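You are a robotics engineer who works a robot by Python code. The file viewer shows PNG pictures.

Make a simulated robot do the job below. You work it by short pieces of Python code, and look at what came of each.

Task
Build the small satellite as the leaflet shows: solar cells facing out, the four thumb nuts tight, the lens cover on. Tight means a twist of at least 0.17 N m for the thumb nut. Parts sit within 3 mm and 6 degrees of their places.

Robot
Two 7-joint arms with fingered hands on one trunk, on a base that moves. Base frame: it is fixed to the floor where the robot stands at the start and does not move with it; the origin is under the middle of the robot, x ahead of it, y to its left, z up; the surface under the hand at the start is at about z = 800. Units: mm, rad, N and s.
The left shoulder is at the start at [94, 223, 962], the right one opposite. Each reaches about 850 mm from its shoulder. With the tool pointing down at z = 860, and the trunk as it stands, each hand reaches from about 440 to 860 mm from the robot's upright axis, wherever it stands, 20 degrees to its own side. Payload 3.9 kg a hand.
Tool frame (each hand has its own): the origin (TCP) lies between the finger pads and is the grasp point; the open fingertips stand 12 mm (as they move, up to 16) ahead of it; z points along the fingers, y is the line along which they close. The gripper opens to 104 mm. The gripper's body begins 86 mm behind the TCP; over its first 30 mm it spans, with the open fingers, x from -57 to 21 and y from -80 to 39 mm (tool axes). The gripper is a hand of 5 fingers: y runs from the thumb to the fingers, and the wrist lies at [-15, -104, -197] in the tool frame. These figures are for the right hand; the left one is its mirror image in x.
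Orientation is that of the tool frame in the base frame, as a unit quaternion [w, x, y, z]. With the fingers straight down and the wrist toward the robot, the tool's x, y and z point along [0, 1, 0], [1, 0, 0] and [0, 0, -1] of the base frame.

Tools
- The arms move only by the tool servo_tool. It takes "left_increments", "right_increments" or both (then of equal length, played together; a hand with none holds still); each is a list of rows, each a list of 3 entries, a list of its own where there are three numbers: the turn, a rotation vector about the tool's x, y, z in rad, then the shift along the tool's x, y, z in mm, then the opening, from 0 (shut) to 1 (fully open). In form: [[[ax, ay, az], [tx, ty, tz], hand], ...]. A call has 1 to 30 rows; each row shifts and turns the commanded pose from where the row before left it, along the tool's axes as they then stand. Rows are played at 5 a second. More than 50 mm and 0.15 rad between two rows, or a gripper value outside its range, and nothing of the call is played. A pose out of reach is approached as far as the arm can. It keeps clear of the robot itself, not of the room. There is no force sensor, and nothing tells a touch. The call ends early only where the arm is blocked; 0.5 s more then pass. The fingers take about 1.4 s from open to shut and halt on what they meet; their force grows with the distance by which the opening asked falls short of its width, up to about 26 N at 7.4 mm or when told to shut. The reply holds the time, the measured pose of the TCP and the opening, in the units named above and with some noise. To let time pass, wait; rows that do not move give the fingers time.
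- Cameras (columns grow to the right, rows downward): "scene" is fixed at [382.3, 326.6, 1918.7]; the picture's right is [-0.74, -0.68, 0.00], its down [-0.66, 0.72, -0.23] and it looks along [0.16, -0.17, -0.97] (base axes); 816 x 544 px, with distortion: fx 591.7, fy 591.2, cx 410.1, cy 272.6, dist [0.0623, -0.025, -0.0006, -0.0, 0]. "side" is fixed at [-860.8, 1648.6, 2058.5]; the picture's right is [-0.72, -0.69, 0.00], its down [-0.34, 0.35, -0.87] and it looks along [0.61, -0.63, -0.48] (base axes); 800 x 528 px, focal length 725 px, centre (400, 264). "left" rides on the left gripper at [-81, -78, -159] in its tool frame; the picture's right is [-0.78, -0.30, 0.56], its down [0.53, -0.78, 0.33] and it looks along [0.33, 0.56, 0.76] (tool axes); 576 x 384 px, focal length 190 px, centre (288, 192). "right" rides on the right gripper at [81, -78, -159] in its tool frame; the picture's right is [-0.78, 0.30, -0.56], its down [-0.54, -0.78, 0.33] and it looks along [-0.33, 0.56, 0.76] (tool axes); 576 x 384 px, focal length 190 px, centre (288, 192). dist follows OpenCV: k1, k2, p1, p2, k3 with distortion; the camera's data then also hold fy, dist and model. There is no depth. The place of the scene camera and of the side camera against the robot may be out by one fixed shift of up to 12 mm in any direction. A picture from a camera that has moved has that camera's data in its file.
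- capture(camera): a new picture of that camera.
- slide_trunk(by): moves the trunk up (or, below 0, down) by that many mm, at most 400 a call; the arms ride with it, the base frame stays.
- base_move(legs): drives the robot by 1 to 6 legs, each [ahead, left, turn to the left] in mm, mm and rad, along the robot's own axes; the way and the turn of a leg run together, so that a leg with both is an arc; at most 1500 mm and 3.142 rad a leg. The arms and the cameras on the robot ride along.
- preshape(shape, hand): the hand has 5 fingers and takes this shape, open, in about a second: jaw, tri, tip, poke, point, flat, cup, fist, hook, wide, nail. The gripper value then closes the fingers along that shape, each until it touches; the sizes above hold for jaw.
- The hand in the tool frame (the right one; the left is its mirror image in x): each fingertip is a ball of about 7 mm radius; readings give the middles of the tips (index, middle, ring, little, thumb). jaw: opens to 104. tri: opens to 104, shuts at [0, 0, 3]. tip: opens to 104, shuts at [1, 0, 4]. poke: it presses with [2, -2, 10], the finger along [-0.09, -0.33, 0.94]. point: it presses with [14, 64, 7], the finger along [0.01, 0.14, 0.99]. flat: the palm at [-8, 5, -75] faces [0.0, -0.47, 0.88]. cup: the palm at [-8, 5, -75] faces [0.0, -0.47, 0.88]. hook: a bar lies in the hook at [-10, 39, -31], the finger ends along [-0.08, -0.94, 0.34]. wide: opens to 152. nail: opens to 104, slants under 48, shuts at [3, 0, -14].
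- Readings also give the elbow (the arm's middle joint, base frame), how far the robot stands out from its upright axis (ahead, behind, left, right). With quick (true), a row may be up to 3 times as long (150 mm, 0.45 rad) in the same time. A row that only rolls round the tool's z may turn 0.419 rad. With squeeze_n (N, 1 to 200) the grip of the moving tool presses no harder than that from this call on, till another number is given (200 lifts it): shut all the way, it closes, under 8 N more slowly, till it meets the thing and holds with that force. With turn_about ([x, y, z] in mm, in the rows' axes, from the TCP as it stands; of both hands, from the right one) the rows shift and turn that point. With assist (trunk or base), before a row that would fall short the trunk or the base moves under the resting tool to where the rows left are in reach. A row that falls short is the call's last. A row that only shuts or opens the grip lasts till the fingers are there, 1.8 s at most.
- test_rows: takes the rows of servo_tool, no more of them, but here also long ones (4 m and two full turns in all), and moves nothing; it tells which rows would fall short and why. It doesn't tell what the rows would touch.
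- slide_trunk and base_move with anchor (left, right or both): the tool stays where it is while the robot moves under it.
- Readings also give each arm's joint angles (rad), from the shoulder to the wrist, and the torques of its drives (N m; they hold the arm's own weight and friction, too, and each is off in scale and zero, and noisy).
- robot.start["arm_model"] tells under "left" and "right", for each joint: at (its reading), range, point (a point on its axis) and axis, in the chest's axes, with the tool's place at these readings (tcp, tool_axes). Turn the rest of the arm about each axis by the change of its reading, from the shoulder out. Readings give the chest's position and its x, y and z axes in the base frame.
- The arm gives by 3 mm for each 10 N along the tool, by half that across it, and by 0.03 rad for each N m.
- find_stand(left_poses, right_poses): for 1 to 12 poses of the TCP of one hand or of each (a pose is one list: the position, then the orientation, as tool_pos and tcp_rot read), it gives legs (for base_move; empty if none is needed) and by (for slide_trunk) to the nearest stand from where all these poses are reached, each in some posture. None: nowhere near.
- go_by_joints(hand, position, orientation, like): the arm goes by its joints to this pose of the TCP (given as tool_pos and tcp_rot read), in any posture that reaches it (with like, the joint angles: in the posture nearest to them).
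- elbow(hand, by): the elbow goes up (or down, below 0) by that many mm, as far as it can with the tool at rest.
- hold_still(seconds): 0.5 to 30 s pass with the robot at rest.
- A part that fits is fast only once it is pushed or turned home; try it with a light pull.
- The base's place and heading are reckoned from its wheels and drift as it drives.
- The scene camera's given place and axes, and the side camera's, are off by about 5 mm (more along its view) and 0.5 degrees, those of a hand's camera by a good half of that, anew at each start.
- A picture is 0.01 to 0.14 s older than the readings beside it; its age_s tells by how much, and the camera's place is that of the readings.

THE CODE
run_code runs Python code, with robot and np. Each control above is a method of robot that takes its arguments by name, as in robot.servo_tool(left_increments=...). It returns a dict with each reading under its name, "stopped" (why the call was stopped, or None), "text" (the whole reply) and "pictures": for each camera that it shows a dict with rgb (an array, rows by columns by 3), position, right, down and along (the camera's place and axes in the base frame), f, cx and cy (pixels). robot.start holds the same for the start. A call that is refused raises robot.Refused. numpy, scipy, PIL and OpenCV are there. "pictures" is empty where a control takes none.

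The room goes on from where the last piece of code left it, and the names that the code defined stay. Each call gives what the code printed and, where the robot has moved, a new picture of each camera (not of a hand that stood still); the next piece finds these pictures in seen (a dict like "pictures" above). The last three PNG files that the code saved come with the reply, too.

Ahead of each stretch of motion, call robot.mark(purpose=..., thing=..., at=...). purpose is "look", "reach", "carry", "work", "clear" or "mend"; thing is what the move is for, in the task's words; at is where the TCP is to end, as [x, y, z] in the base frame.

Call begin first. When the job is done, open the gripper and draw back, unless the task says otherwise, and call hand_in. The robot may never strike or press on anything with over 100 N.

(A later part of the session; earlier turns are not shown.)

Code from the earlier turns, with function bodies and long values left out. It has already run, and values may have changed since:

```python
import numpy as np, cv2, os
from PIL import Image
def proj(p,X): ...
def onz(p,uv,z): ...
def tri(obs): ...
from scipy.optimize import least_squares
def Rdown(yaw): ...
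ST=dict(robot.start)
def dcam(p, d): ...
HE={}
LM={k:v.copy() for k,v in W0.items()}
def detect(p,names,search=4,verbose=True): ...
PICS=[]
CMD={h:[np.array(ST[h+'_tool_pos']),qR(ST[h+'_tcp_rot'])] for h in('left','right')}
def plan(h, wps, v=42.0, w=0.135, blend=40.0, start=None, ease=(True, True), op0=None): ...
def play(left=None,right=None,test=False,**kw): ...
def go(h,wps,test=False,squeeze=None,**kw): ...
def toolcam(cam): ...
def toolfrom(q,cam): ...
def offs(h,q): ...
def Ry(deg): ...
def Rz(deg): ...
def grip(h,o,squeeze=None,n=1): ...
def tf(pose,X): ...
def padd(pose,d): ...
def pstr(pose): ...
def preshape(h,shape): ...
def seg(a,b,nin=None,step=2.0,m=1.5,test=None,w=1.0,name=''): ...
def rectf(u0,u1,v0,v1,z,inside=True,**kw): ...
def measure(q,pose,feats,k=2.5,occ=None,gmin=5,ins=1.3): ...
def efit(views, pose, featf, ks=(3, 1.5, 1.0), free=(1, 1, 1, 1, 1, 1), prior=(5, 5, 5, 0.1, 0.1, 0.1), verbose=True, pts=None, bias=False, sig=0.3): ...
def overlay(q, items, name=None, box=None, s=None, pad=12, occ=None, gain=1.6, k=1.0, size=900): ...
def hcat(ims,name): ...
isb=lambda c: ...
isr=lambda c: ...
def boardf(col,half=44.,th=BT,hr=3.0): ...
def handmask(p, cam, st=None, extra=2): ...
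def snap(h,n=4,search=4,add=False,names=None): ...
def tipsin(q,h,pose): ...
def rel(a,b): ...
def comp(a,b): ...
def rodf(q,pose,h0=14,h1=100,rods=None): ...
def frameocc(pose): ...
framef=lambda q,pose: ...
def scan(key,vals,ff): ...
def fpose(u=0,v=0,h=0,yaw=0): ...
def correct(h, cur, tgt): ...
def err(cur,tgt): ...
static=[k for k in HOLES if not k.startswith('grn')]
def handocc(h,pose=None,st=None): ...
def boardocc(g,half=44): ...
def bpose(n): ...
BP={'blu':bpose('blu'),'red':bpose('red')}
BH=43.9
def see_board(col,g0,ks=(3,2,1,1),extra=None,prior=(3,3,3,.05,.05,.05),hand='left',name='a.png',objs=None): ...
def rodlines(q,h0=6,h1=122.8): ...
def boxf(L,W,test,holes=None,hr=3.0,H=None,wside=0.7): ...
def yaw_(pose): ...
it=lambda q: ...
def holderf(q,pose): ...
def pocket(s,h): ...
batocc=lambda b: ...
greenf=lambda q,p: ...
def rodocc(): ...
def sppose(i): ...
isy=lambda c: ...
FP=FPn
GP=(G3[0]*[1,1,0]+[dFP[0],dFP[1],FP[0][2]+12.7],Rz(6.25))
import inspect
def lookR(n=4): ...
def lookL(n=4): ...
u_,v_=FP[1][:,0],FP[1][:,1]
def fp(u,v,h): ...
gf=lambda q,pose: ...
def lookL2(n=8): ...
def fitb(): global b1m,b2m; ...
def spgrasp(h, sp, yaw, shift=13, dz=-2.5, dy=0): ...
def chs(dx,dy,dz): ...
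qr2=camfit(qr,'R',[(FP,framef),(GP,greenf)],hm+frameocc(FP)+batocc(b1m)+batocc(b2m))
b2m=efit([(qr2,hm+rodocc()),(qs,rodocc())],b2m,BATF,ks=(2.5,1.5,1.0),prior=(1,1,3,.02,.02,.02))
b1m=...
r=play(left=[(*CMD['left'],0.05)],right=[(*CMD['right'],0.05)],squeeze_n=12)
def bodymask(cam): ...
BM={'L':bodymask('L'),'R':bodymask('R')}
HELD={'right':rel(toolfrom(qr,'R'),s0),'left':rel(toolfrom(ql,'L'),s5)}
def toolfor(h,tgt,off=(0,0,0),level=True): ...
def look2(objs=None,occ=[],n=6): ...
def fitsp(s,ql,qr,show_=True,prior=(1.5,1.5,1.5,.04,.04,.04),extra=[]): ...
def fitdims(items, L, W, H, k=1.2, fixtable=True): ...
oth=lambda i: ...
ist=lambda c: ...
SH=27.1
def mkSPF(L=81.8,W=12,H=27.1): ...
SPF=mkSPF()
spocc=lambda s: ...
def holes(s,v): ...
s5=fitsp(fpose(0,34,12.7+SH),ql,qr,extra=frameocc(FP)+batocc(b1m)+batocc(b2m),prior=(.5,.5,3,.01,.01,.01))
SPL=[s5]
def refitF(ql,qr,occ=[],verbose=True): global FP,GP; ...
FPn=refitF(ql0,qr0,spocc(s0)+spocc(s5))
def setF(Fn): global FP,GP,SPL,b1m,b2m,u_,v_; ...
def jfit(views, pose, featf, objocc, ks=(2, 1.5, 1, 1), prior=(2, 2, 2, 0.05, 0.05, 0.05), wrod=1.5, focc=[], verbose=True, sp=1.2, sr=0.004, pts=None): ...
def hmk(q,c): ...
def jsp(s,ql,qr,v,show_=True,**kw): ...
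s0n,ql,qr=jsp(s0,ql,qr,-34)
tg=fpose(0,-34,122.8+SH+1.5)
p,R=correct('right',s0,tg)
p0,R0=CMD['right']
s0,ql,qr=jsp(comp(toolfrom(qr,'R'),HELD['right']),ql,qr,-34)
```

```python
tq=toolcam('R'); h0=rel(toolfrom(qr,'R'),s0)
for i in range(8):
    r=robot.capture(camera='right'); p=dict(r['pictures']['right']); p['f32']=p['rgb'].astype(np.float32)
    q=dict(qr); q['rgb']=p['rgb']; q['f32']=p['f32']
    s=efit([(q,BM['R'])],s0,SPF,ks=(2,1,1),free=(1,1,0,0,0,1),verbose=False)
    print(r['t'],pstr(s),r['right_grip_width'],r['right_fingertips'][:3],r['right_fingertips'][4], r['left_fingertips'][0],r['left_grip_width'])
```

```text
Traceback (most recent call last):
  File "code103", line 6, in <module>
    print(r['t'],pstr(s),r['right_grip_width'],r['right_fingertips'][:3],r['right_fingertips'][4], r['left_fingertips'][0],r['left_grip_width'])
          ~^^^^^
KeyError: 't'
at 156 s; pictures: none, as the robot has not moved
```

```python
print(r.keys(), r['text'][:300])
for i in range(10):
    r=robot.capture(camera='right'); p=dict(r['pictures']['right'])
    q=dict(qr); q['rgb']=p['rgb']; q['f32']=p['rgb'].astype(np.float32)
    s=efit([(q,BM['R'])],s0,SPF,ks=(2,1,1),free=(1,1,0,0,0,1),verbose=False)
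    print(pstr(s),np.round(p['position'],1))
a=robot.capture(camera='left')['pictures']['left']['rgb'].astype(float); import time; time.sleep(0.4); b=robot.capture(camera='left')['pictures']['left']['rgb'].astype(float)
a2=robot.capture(camera='right')['pictures']['right']['rgb'].astype(float); time.sleep(0.4); b2_=robot.capture(camera='right')['pictures']['right']['rgb'].astype(float)
D=np.concatenate([cv2.GaussianBlur(a-b,(0,0),1),cv2.GaussianBlur(a2-b2_,(0,0),1)],1)
Image.fromarray(np.clip(128+D*8,0,255).astype(np.uint8)).save('a.png')
```

```text
dict_keys(['stopped', 'text', 'taken', 'pictures']) taken
p [388.51 111.15 951.1 ] yaw 3.39 pitch -1.27 roll 0.63 [ 301.7   20.9 1105. ]
p [388.51 111.15 951.1 ] yaw 3.39 pitch -1.27 roll 0.63 [ 301.7   20.9 1105. ]
p [388.51 111.15 951.1 ] yaw 3.39 pitch -1.27 roll 0.63 [ 301.7   20.9 1105. ]
p [388.51 111.15 951.1 ] yaw 3.39 pitch -1.27 roll 0.63 [ 301.7   20.9 1105. ]
p [388.51 111.15 951.1 ] yaw 3.39 pitch -1.27 roll 0.63 [ 301.7   20.9 1105. ]
p [388.51 111.15 951.1 ] yaw 3.39 pitch -1.27 roll 0.63 [ 301.7   20.9 1105. ]
p [388.51 111.15 951.1 ] yaw 3.39 pitch -1.27 roll 0.63 [ 301.7   20.9 1105. ]
p [388.51 111.15 951.1 ] yaw 3.39 pitch -1.27 roll 0.63 [ 301.7   20.9 1105. ]
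p [388.51 111.15 951.1 ] yaw 3.39 pitch -1.27 roll 0.63 [ 301.7   20.9 1105. ]
p [388.51 111.15 951.1 ] yaw 3.39 pitch -1.27 roll 0.63 [ 301.7   20.9 1105. ]
at 161 s; pictures: a.png
```

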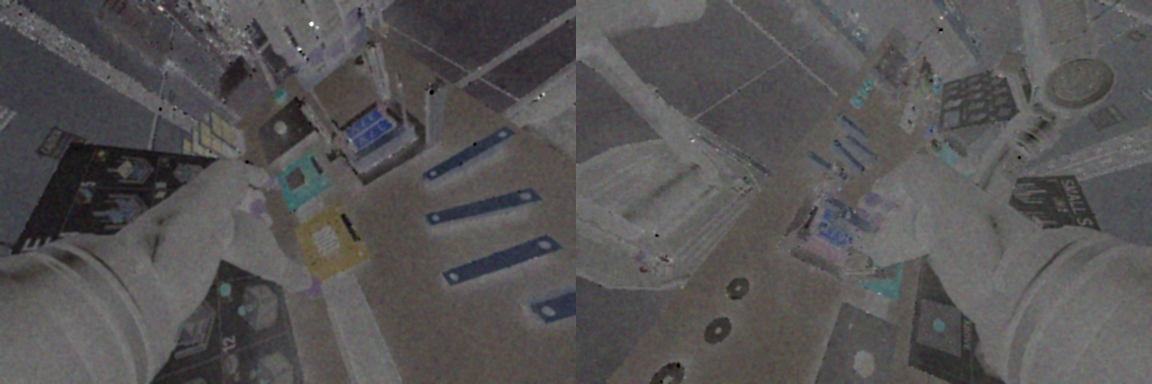

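```python
HELD['right']=rel(toolfrom(qr,'R'),s0)
p,R=correct('right',s0,fpose(0,-34,122.8+SH+1.5))
go('right',[(p,R,None,2)])
ql=snap('left',6); qr=snap('right',6)
s0,ql,qr=jsp(comp(toolfrom(qr,'R'),HELD['right']),ql,qr,-34); offs('right',qr)
```

```text
t 163.6 right pos [375.4 110.8 948.2] yaw 99.1 err [ 0.7 -0.1  0.5] rot [-0. -2.  0.] grip 7.9 q [ 1.29  0.72 -1.33  2.05  1.68 -1.11 -0.48]
snap left 18 0.09 [ 1.6 -0.3 -1.4] [ 2.5 -0.8 -0. ]
snap right 12 0.09 [ 1.3  0.  -0.1] [ 0.6  0.8 -1.8]
p [390.45 111.45 950.6 ] yaw 7.73 pitch 1.24 roll 1.85 [[(118, 0.13), (309, 0.16)], [(98, 0.1), (224, 0.11)]] sd [0.09 0.16 0.12] [0.32 0.17 0.21] cam [[-0.1, -0.4, -0.0], [1.0, 0.4, 0.1]] bias [ 0.05 -0.04]
 bottom holes minus rod tips [[0.06, -0.33, 1.64], [0.02, 1.35, 0.18]]  top [[0.66, -1.19], [0.63, 0.49]]
right seen [376.6 110.8 948.4] yaw 98.92 minus cmd [ 1.9 -0.1  0.7] [-0.9  1.7 -2. ]
at 165 s; pictures: scene, side, a.png
```

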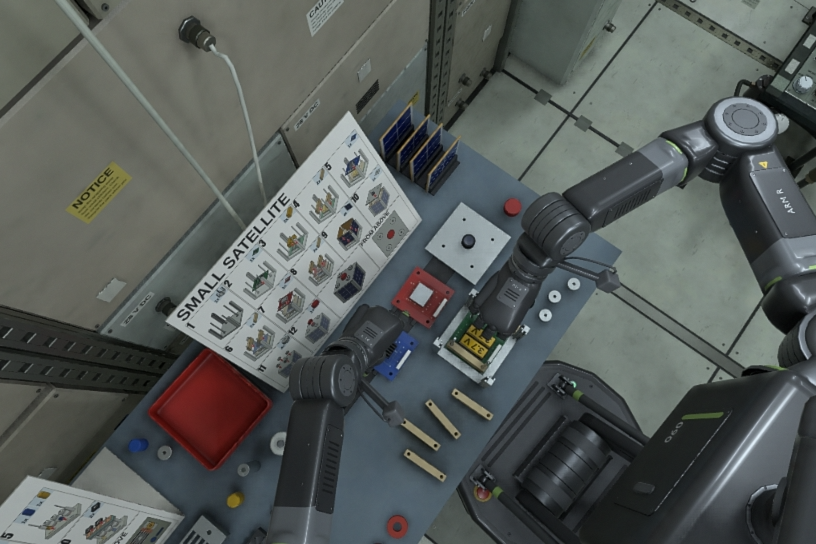

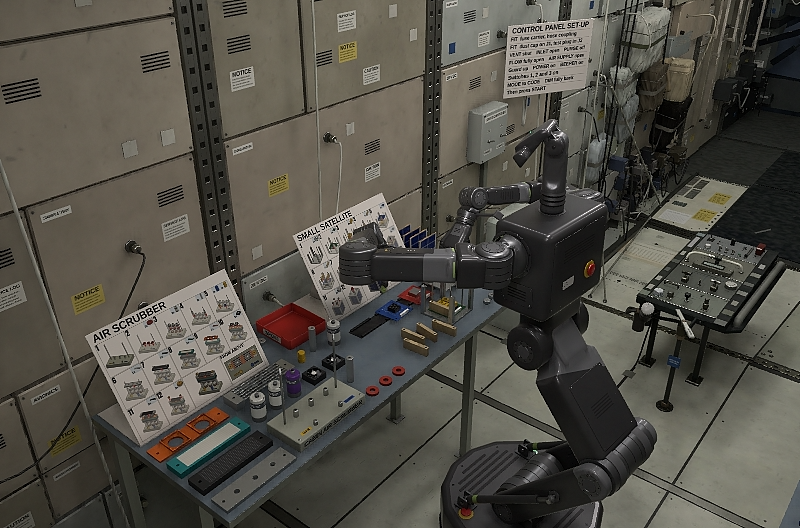

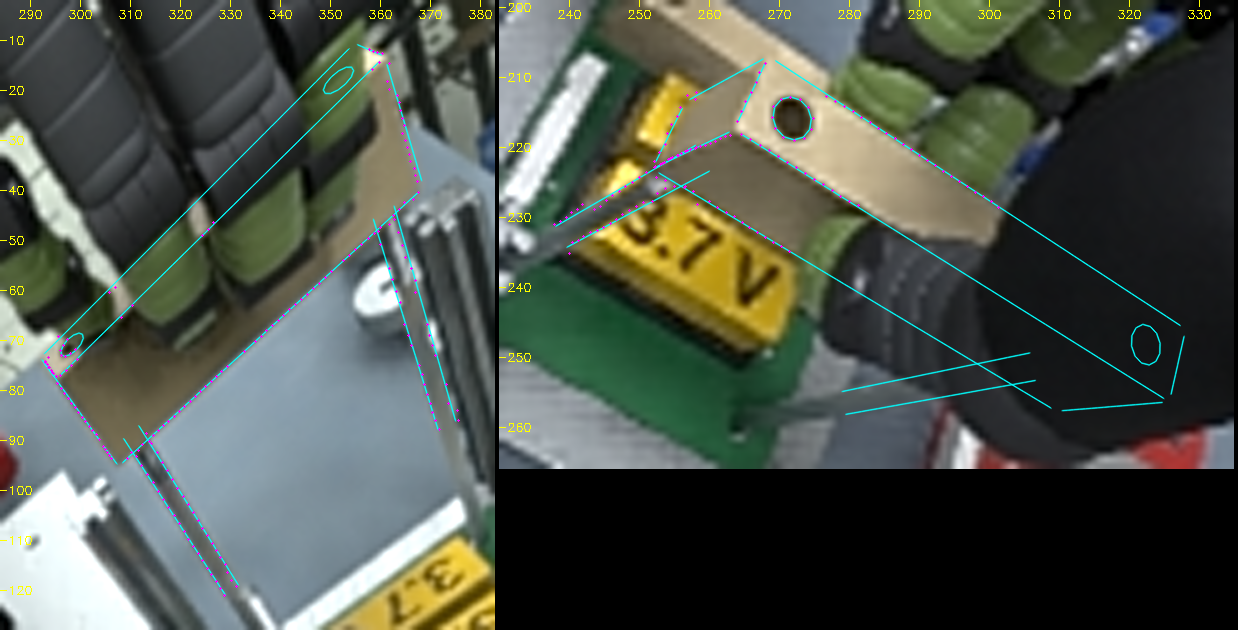

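```python
HELD['right']=rel(toolfrom(qr,'R'),s0)
p,R=CMD['right']
play(right=[(p+[0,0,1.5],R,0.05)]*3,squeeze_n=200); print(ST['right_fingertips'])
ql=snap('left',6); qr=snap('right',6)
s0,ql,qr=jsp(comp(toolfrom(qr,'R'),HELD['right']),ql,qr,-34,ks=(3.5,2.5,1.5,1,1)); offs('right',qr)
```

```text
t 168.2 right pos [375.4 110.4 948.7] yaw 99.1 err [ 0.7 -0.5 -0.5] rot [-0. -2.  0.] grip 7.4 q [ 1.29  0.72 -1.33  2.05  1.68 -1.11 -0.48]
[[5.3, 9.3, 3.6], [-11.0, 10.0, 3.0], [-26.4, 9.1, 1.3], [-42.4, 7.2, -12.3], [-0.2, -13.0, 3.8]]
snap left 18 0.1 [ 1.7 -0.4 -1.4] [ 2.8 -0.7 -0. ]
snap right 12 0.06 [ 0.8  0.8 -0.4] [ 1.1 -0.4 -0.8]
p [390.33 111.38 950.85] yaw 7.42 pitch 2.29 roll 1.23 [[(112, 0.11), (313, 0.16)], [(101, 0.07), (219, 0.11)]] sd [0.09 0.17 0.14] [0.31 0.18 0.21] cam [[-0.2, -0.4, -0.0], [0.4, 0.3, 0.1]] bias [ 0.01 -0.06]
 bottom holes minus rod tips [[-0.55, -0.5, 2.52], [-0.62, 0.81, -0.2]]  top [[0.54, -1.06], [0.48, 0.25]]
right seen [376.6 110.4 948.8] yaw 98.92 minus cmd [ 1.9 -0.5 -0.3] [-0.5  0.4 -1.9]
at 170 s; pictures: scene, side, a.png
```

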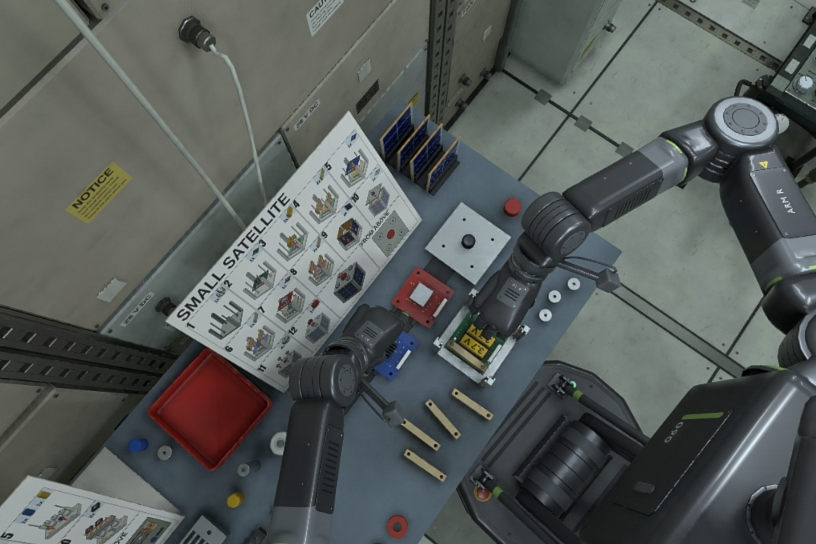

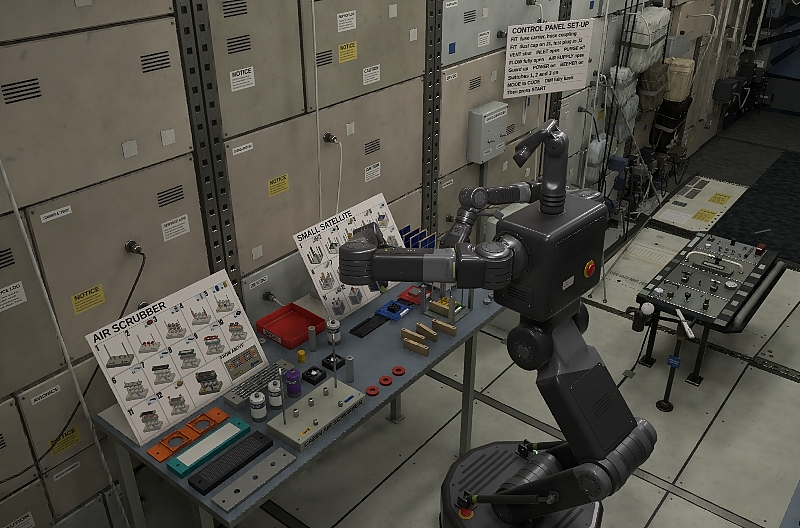

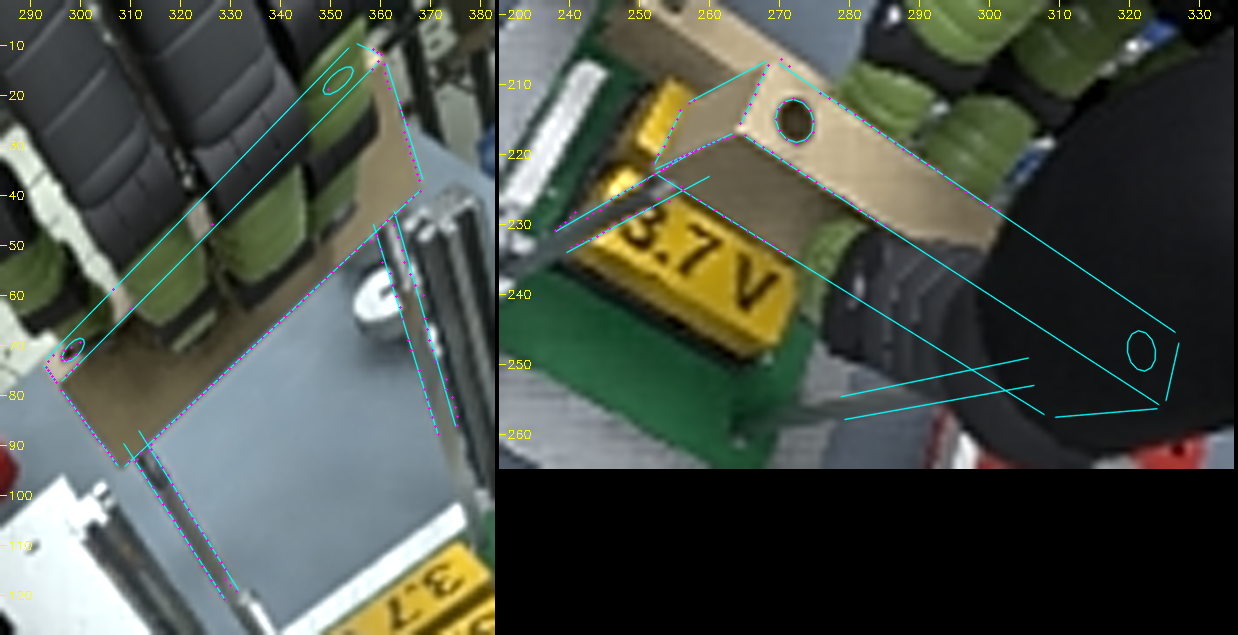

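```python
HELD['right']=rel(toolfrom(qr,'R'),s0)
bot=comp(s0,(np.array([0,0,-SH]),np.eye(3)))
tg=(fp(-0.4,-34.3,122.8+1.1),Rz(yaw_(FP)-0.25)@Ry(1.5))
p,R=correct('right',bot,tg)
robot.mark(purpose='carry',thing='spacer',at=[float(x) for x in fp(-14,-34,48)])
go('right',[(p,R,None,2),(p-[0,0,6],R,None,2)],blend=0)
print(ST['right_joint torques'])
ql=snap('left',6); qr=snap('right',6)
s0,ql,qr=jsp(comp(toolfrom(qr,'R'),HELD['right']),ql,qr,-34,ks=(3,2,1.5,1,1)); offs('right',qr)
```

```text
t 171.5 right pos [375.7 111.3 941.6] yaw 97.8 err [ 1.2  0.  -1.3] rot [4. 1. 1.] grip 7.4 q [ 1.29  0.72 -1.35  2.07  1.63 -1.1  -0.44]
[10.54, 1.96, 9.04, 1.13, 0.34, 0.61, -0.03]
snap left 18 0.1 [ 1.7 -0.4 -1.4] [ 2.8 -0.8  0.2]
snap right 12 0.06 [0.6 2.2 0.4] [0.2 0.5 0.5]
p [389.98 111.86 944.2 ] yaw 5.97 pitch 1.61 roll -0.42 [[(114, 0.13), (314, 0.16)], [(104, 0.13), (213, 0.11)]] sd [0.08 0.16 0.13] [0.38 0.18 0.21] cam [[-0.1, -0.4, -0.0], [0.8, 0.3, 0.1]] bias [ 0.   -0.05]
 bottom holes minus rod tips [[-0.53, 0.12, -4.55], [-0.56, -0.29, -6.45]]  top [[0.23, 0.31], [0.21, -0.1]]
right seen [376.7 111.1 942.4] yaw 97.66 minus cmd [ 2.1 -0.2 -0.5] [ 3.4  6.  -1. ]
at 173 s; pictures: scene, right, side, a.png
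```

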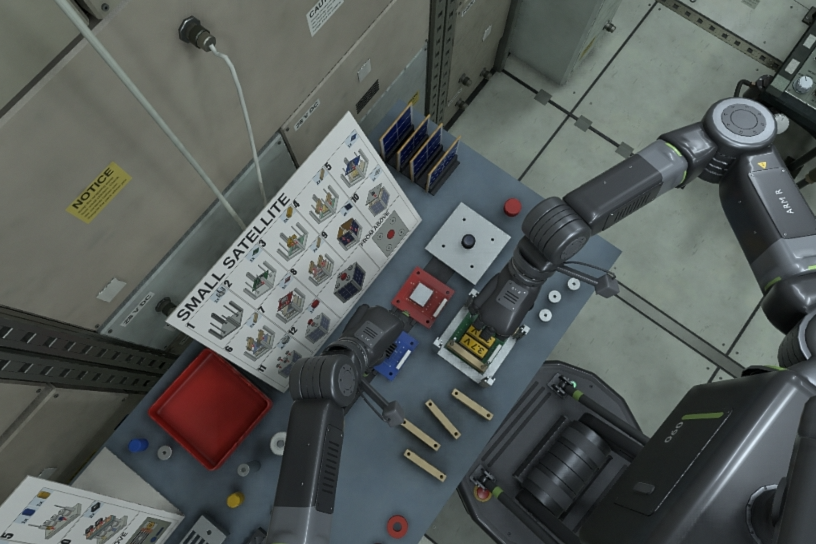

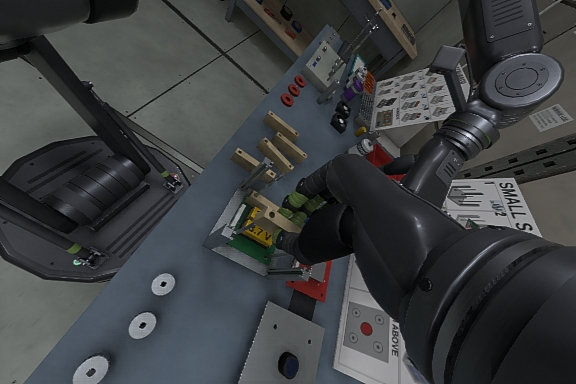

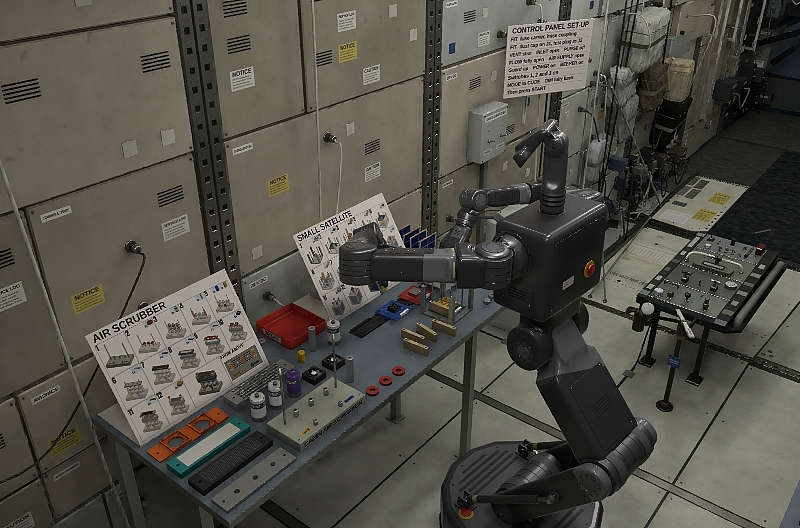

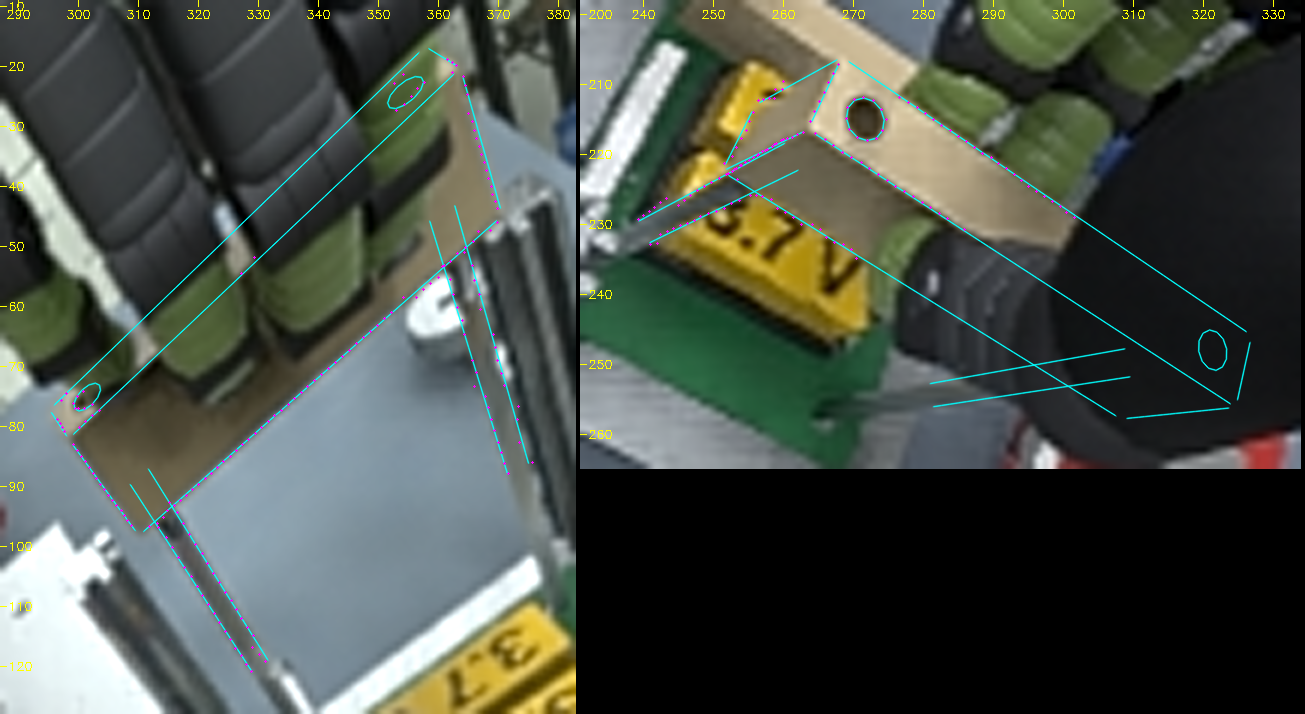

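```python
HELD['right']=rel(toolfrom(qr,'R'),s0)
p,R=correct('right',s0,fpose(-0.2,-34,122.8+SH-14)); 
tp=tipsin(qr,'right',s0); print(tp)
zrel=13+SH+11.5; dz=zrel-(122.8+SH-14)
go('right',[(p,R,None,8),(p+[0,0,dz+12],R,None,24),(p+[0,0,dz],R,None,8)],blend=0)
print(ST['right_joint torques'])
robot.mark(purpose='clear',thing='spacer',at=[float(x) for x in CMD['right'][0]])
grip('right',0.19)
qlb=ql
ql=snap('left',6); qr=snap('right',6); offs('right',qr)
s0=efit([(ql,BM['L']+frameocc(FP)+batocc(b1m)+batocc(b2m)+spocc(SPL[0])),(qr,BM['R']+frameocc(FP))],fpose(0,-34,13+SH),SPF,ks=(2.5,1.5,1),prior=(.5,.5,3,.01,.01,.01)); err(s0,fpose(0,-34,13+SH))
c1=overlay(qr,[(s0,SPF(qr,s0))],None,k=1,pad=20,size=600)
bb=BP['blu']
c2=overlay(ql,[(bb,boardf(isb,2.7)(ql,bb)),(comp(bb,(np.array([0,0,12.]),np.eye(3))),rectf(-13,13,-13,13,0)+rectf(-13,13,-13,13,-12))],None,k=0,pad=6,size=900,gain=2.2)
hcat([c1,c2],'a.png')
```

```text
[[-18.8   9.8  -5.8]
 [ -2.5  11.   -4.9]
 [ 12.9  10.5  -3. ]
 [ 28.7   9.   10.9]
 [-12.6 -12.3  -6. ]]
t 177.5 right pos [375.5 110.8 849.7] yaw 98.3 err [ 1.3 -0.3  0. ] rot [2. 1. 4.] grip 7.8 q [ 1.12  0.72 -1.45  2.    1.46 -0.95 -0.56]
[10.47, 2.37, 8.95, 3.38, 0.31, 0.51, 0.06]
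t 178.8 right pos [375.7 110.6 850. ] yaw 98.0 err [ 1.5 -0.5  0.3] rot [ 4. -1. -0.] grip 18.8 q [ 1.12  0.72 -1.45  2.    1.46 -0.95 -0.56]
[[6.4, 17.5, 3.6], [-11.0, 16.7, 3.6], [-28.3, 17.2, -0.3], [-42.9, 18.7, -12.4], [-1.0, -18.3, 3.4]]
snap left 18 0.11 [ 1.6 -0.5 -1.4] [ 2.5 -0.9  0.3]
snap right 10 0.12 [1.  1.4 0.6] [ 0.6 -0.2  0.2]
right seen [375.4 110.8 851.3] yaw 98.14 minus cmd [ 1.2 -0.3  1.6] [3.1 2.  1.6]
p [389.22 111.5  840.04] yaw 6.11 pitch -0.11 roll -0.22 n,med [(38, 0.28), (31, 0.05)] sd [0.15 0.15 0.25] [0.38 0.39 0.36] 
  error u,v,h [-0.57 -0.16  0.13] rot deg [-0.22 -0.11 -0.2 ]
at 181 s; pictures: scene, right, side, a.png
```

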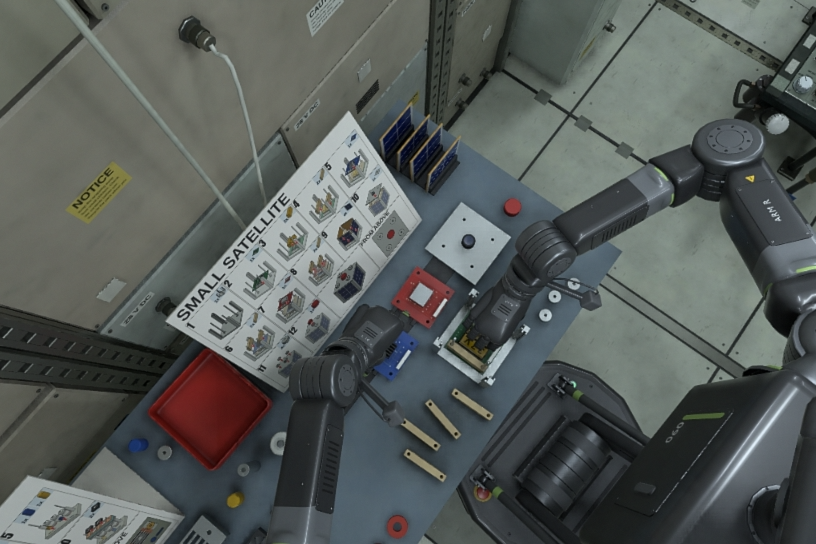

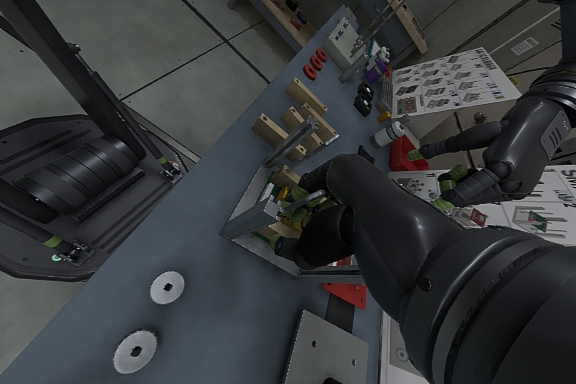

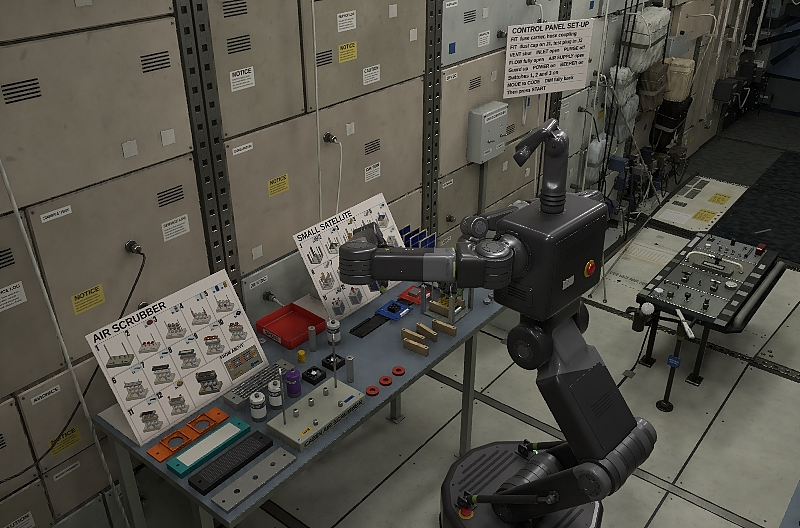

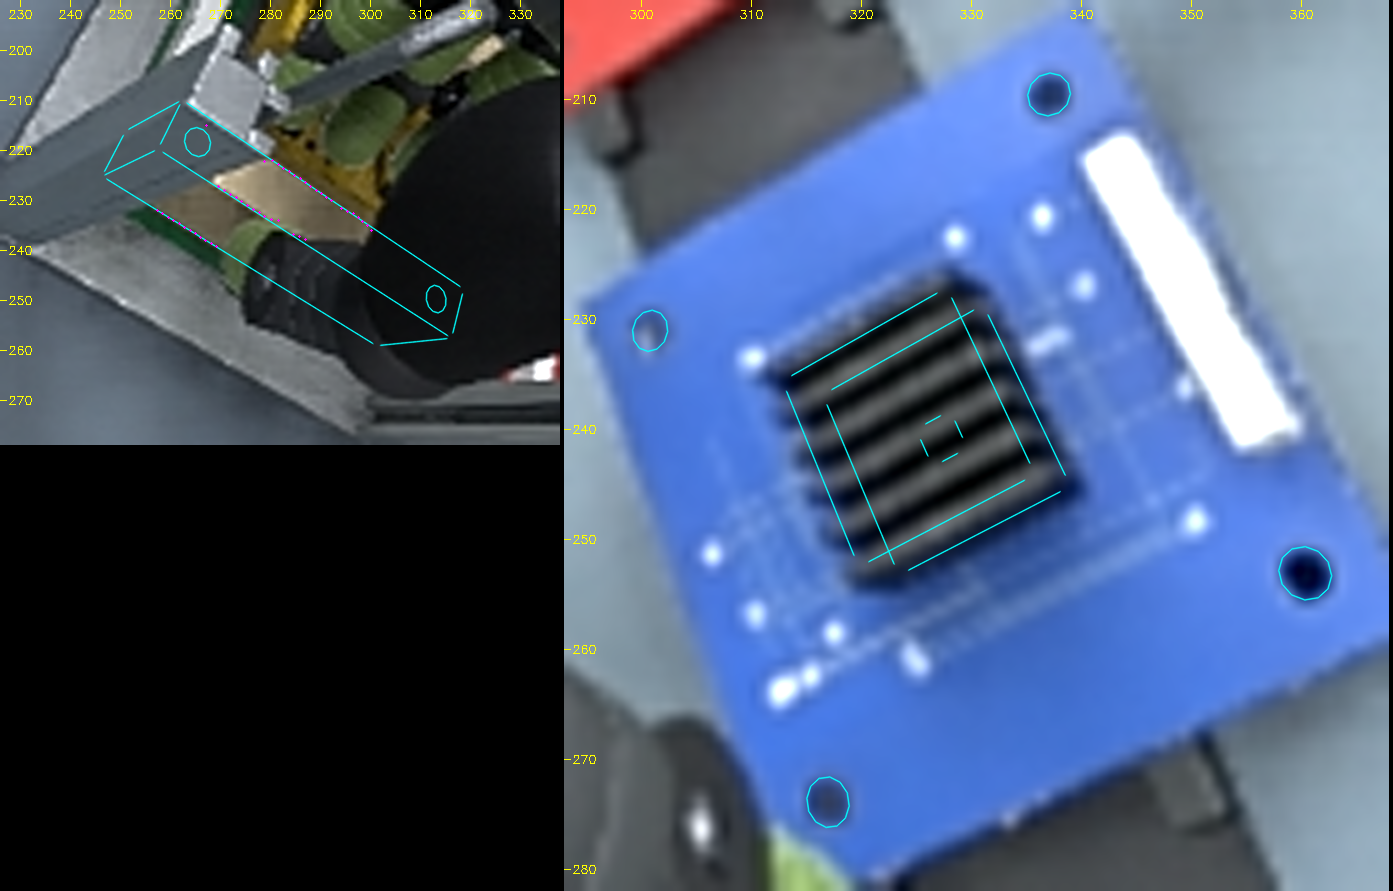

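```python
SPL.append(s0)
print(BH)
def boxl(a,b,H,c=(0,0)):
    F=rectf(c[0]-a,c[0]+a,c[1]-b,c[1]+b,H,m=0)+rectf(c[0]-a,c[0]+a,c[1]-b,c[1]+b,0,m=0)
    return F+[seg((c[0]+s*a,c[1]+t*b,0),(c[0]+s*a,c[1]+t*b,H),m=0) for s in(1,-1) for t in(1,-1)]
ql=snap('left',10)
bb=efit([(ql,hmk(ql,'L'))],BP['blu'],boardf(isb,BH),ks=(1.5,1),free=(1,1,0,0,0,1))
br=efit([(ql,hmk(ql,'L'))],BP['red'],boardf(isr,BH),ks=(1.5,1),free=(1,1,0,0,0,1))
print([(i,p['name'],np.round(p['q']['position'])) for i,p in enumerate(PICS) if 'q' in p])
ims=[overlay(ql,[(bb,boxl(15,15,13))],None,k=0,pad=6,size=450,gain=2.2),overlay(ql,[(br,boxl(17,17,5))],None,k=0,pad=6,size=450,gain=1.6),overlay(qr2,[(br,boxl(17,17,5))],None,k=0,pad=6,size=450,gain=1.6)]
hcat(ims,'a.png')
```

```text
43.9
snap left 18 0.12 [ 1.6 -0.4 -1.4] [ 2.7 -0.9  0.2]
p [502.37 265.96 808.43] yaw 7.56 pitch 0.00 roll 0.00 n,med [(173, 0.15)] sd [0.09 0.08 0.  ] [0.   0.   0.13] 
p [516.95 148.01 808.34] yaw 8.18 pitch 0.00 roll 0.00 n,med [(157, 0.18)] sd [0.13 0.13 0.  ] [0.   0.   0.22] 
[(0, 'S0', array([ 384.,  329., 1913.])), (1, 'S2', array([ 384.,  329., 1913.])), (2, 'R0', array([ 356.,   54., 1201.])), (3, 'L0', array([ 284.,  219., 1237.])), (4, 'R1', array([ 355.,   54., 1200.])), (5, 'L1', array([ 283.,  219., 1237.])), (6, 'R2', array([ 354.,   52., 1203.])), (7, 'L2', array([ 323.,  368., 1240.])), (8, 'L3', array([ 438.,  467., 1039.])), (9, 'L4', array([431., 461., 980.])), (10, 'L5', array([430., 464., 979.])), (11, 'L7', array([ 431.,  463., 1013.])), (12, 'R7', array([ 355.,   52., 1203.])), (13, 'L9', array([ 431.,  472., 1021.])), (14, 'R9', array([ 355.,   52., 1203.])), (15, 'L10', array([429., 464., 995.])), (16, 'L16', array([ 233.,  466., 1065.])), (17, 'R17', array([ 347., -284., 1162.])), (18, 'R18', array([308.,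 -24., 997.]))]
at 183 s; pictures: a.png
```

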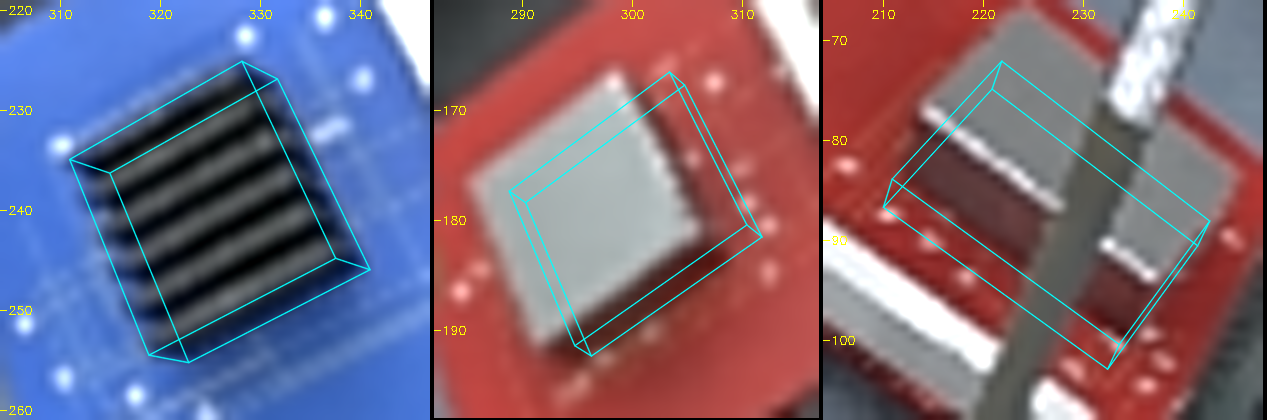

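```python
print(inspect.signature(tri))
def tri2(qs_,uvs):
    A=np.zeros((3,3));b=np.zeros(3)
    for q,uv in zip(qs_,uvs):
        d=onz(q,uv,0).reshape(3)-q['position']; d/=np.linalg.norm(d); M=np.eye(3)-np.outer(d,d); A+=M; b+=M@q['position']
    return np.linalg.solve(A,b)
for a,b in(((298.3,166.3),(237.5,94.5)),((306.6,181),(213.8,77)),((291.5,191.5),(224,67)),((285.2,176.6),(245.7,83.6))):
    X=tri2([ql,qr2],[a,b]); print(((X-br[0])@br[1]).round(1))
ims=[overlay(q,[(bb,boxl(15,15,16,(1,0)))],None,k=0,pad=7,size=400,gain=2.4) for q in(ql,PICS[8]['q'],PICS[9]['q'])]
hcat(ims,'a.png')
ims=[overlay(q,[(bb,boxl(15,15,16,(1,0)))],None,k=0,pad=7,size=400,gain=2.4) for q in(PICS[16]['q'],qr2,dcam(PICS[0]['p'],HE['S']))]
hcat(ims,'b.png')
```

```text
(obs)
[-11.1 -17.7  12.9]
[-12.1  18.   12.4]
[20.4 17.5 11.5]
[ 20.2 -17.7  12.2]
at 183 s; pictures: a.png, b.png
```

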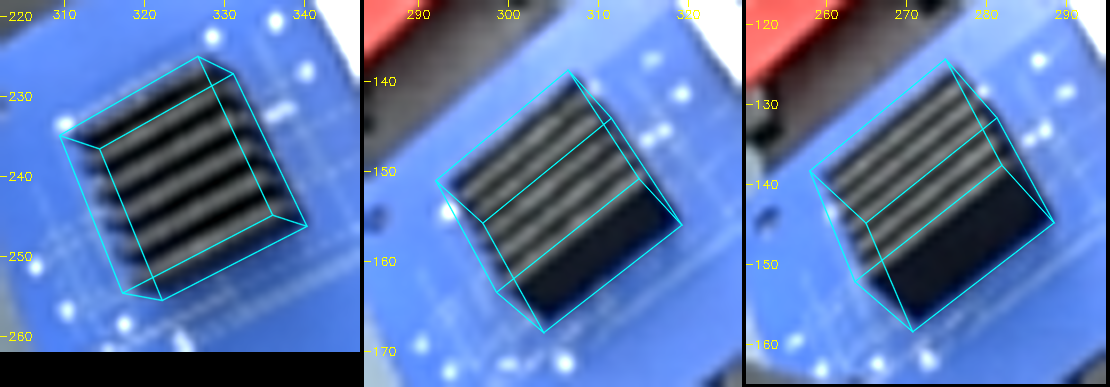

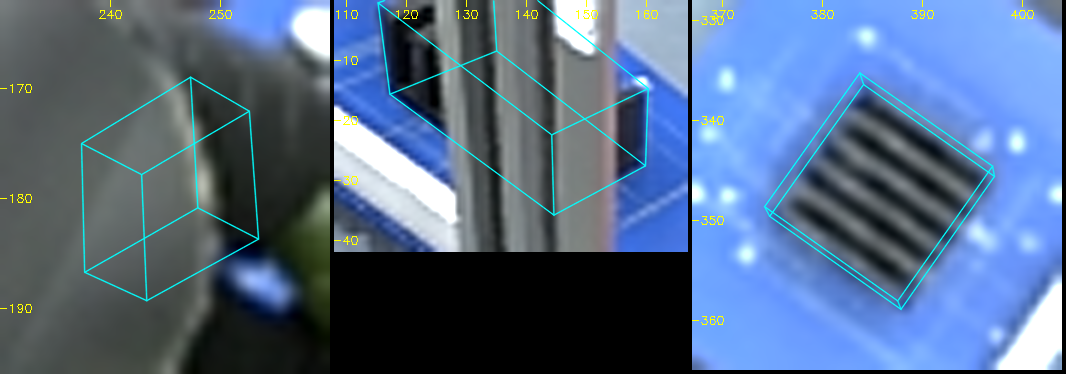

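```python
BP['blu']=bb
gb=(tf(bb,(-2,-0.2,16+4-14.5)).reshape(3),Rdown(yaw_(bb)-90)); oL=np.array([-0.3,0.2,-1.6])
tl=plan('left',[(gb[0]-oL+[0,0,32],gb[1],0.38),(gb[0]-oL,gb[1],0.38,10)],blend=0)
pr=CMD['right'][0]
trr=plan('right',[((pr[0],pr[1],957),None,None,30),((490,72,953),Rdown(98),0.4),((535,60,925),Rdown(98),0.6)],blend=[14,25])
for t in trr: print(rel(FP,t[:2])[0].round(0),end=' ')
robot.mark(purpose='reach',thing='blue board',at=[float(x) for x in gb[0]])
play(left=tl,right=trr)
preshape('right','nail')
ql=snap('left',6); offs('left',ql); qr=snap('right',6); offs('right',qr)
b_=efit([(ql,hmk(ql,'L')),(qr,hmk(qr,'R'))],bb,boardf(isb,BH),ks=(1.5,1),free=(1,1,0,0,0,1))
print(tipsin(ql,'left',comp(bb,(np.array([0,0,16.]),np.eye(3)))))
overlay(ql,[(bb,boxl(15,15,16)+boardf(isb,BH)(ql,bb))],'a.png',k=0,pad=7,size=900,gain=2.2);
```

```text
[-16. -33.  59.] [-16. -33.  84.] [-16. -33. 111.] [-16. -33. 139.] [  2. -41. 157.] [ 36. -57. 155.] [ 71. -73. 154.] [104. -88. 147.] [129. -98. 131.] [ 139. -101.  125.] t 185.9 left pos [500.1 264.6 814. ] yaw -82.5 err [-0.6 -0.7 -1.5] rot [ 2.  0. -2.] grip 40.3 q [ 1.42  0.72 -1.86  1.57  1.95 -0.66 -0.89]
t 185.9 right pos [536.3  59.2 924.5] yaw 98.3 err [ 1.3 -0.8 -0.5] rot [ 4. -4.  5.] grip 61.1 q [ 1.3   0.58 -1.28  1.4   1.84 -1.26 -1.02]
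nail 89.3 [[1.1, 57.7, 2.1], [-8.9, -4.0, -42.4], [-24.8, -7.1, -53.4], [-36.9, -9.0, -56.4], [0.1, -59.5, 1.2]]
snap left 13 0.12 [ 1.5 -1.3 -1. ] [-2.2  0.9  0.6]
left seen [500.7 265.3 814. ] yaw -82.44 minus cmd [-0.1  0.  -1.5] [-0.3  0.7 -0.1]
snap right 19 0.11 [ 1.1  1.1 -0.9] [-0.6  0.2  0.2]
right seen [536.   58.3 924.6] yaw 98.15 minus cmd [ 1.  -1.7 -0.4] [-2.4  2.6  2.6]
p [502.28 266.08 808.43] yaw 7.82 pitch 0.00 roll 0.00 n,med [(106, 0.24), (133, 0.13)] sd [0.09 0.09 0.  ] [0.   0.   0.14] 
[[ -4.1 -26.5   3.8]
 [  7.    3.9  36.7]
 [ 22.6   6.3  43.8]
 [ 34.3   7.6  50.4]
 [ -3.9  27.6   5.2]]
at 188 s; pictures: scene, right, left, side, a.png
```

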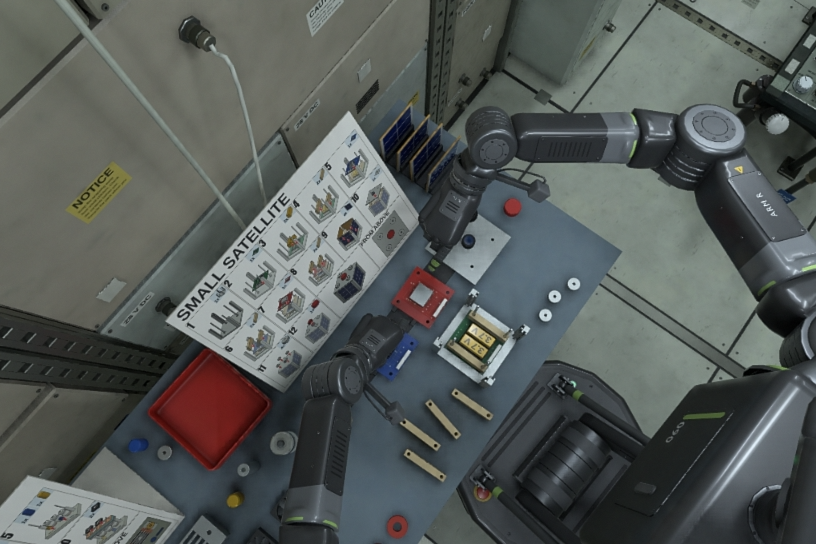

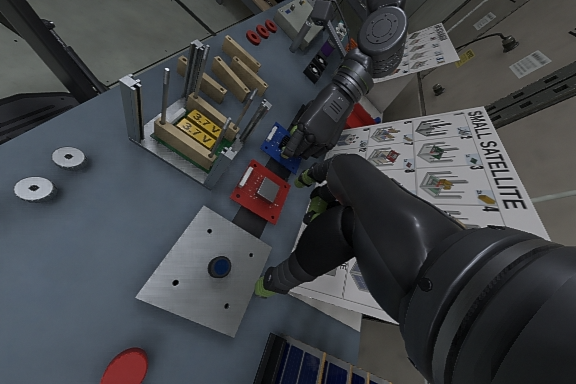

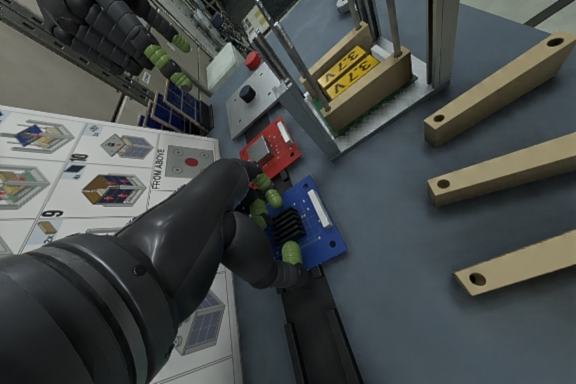

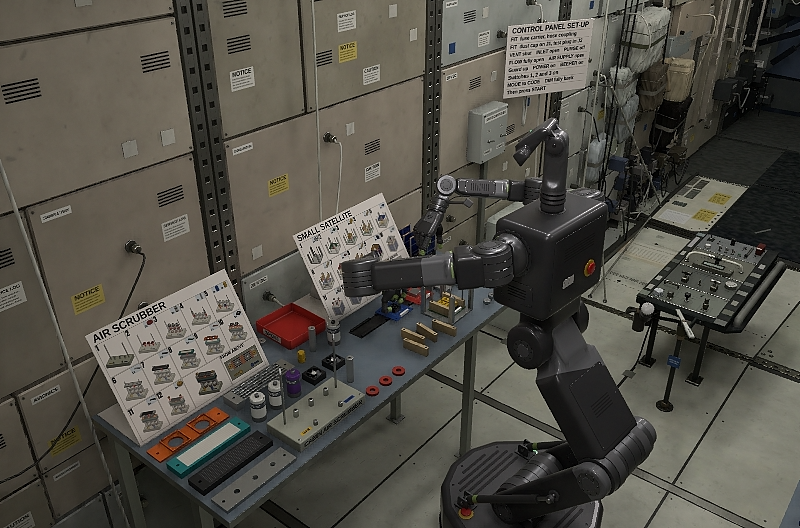

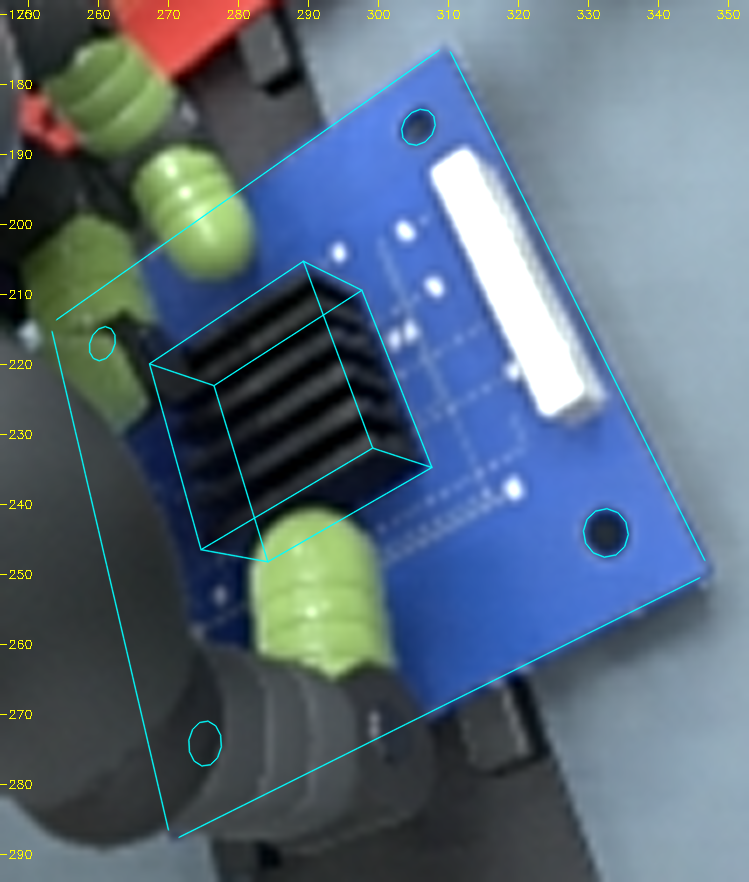

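```python
for n in('blu1','blu2','blu3','blu4'): static.remove(n)
p,R=CMD['left']
play(left=[(p-[0,0,1.0],R,0.38),(p-[0,0,1.0],R,0.15)],squeeze_n=16); print(ST['left_fingertips'])
ql=snap('left',6); offs('left',ql); qr=snap('right',6)
BLF=boardf(isb,BH)
bb=efit([(ql,hmk(ql,'L')),(qr,hmk(qr,'R'))],bb,BLF,ks=(2,1.5,1))
print(tipsin(ql,'left',comp(bb,(np.array([0,0,16.]),np.eye(3)))))
overlay(ql,[(bb,boxl(15,15,16)+BLF(ql,bb))],'a.png',k=0,pad=7,size=900,gain=2.2);
```

```text
t 191.8 left pos [500.3 264.1 814. ] yaw -82.5 err [-0.4 -1.2 -0.5] rot [ 2.  0. -2.] grip 25.5 q [ 1.42  0.72 -1.86  1.56  1.95 -0.66 -0.89]
[[-2.3, 19.4, -13.8], [9.3, -4.1, -54.4], [25.6, -6.5, -62.1], [36.6, -8.3, -67.9], [-2.4, -20.9, -15.5]]
snap left 11 0.11 [ 0.6 -0.3 -1.1] [-0.9 -0.   1.1]
left seen [500.7 264.7 813.8] yaw -82.47 minus cmd [-0.  -0.6 -0.7] [-1.   1.5 -0.5]
snap right 16 0.11 [ 1.3  1.2 -0.7] [-0.2 -0.4  0.3]
p [502.24 265.44 808.48] yaw 7.20 pitch -0.22 roll -0.08 n,med [(108, 0.23), (136, 0.19)] sd [0.1  0.11 0.16] [0.18 0.28 0.15] 
[[ -3.7 -19.9   3.1]
 [  8.    3.6  43.7]
 [ 24.3   6.1  51.3]
 [ 35.3   8.   57. ]
 [ -4.   20.4   4.8]]
at 193 s; pictures: scene, left, side, a.png
```

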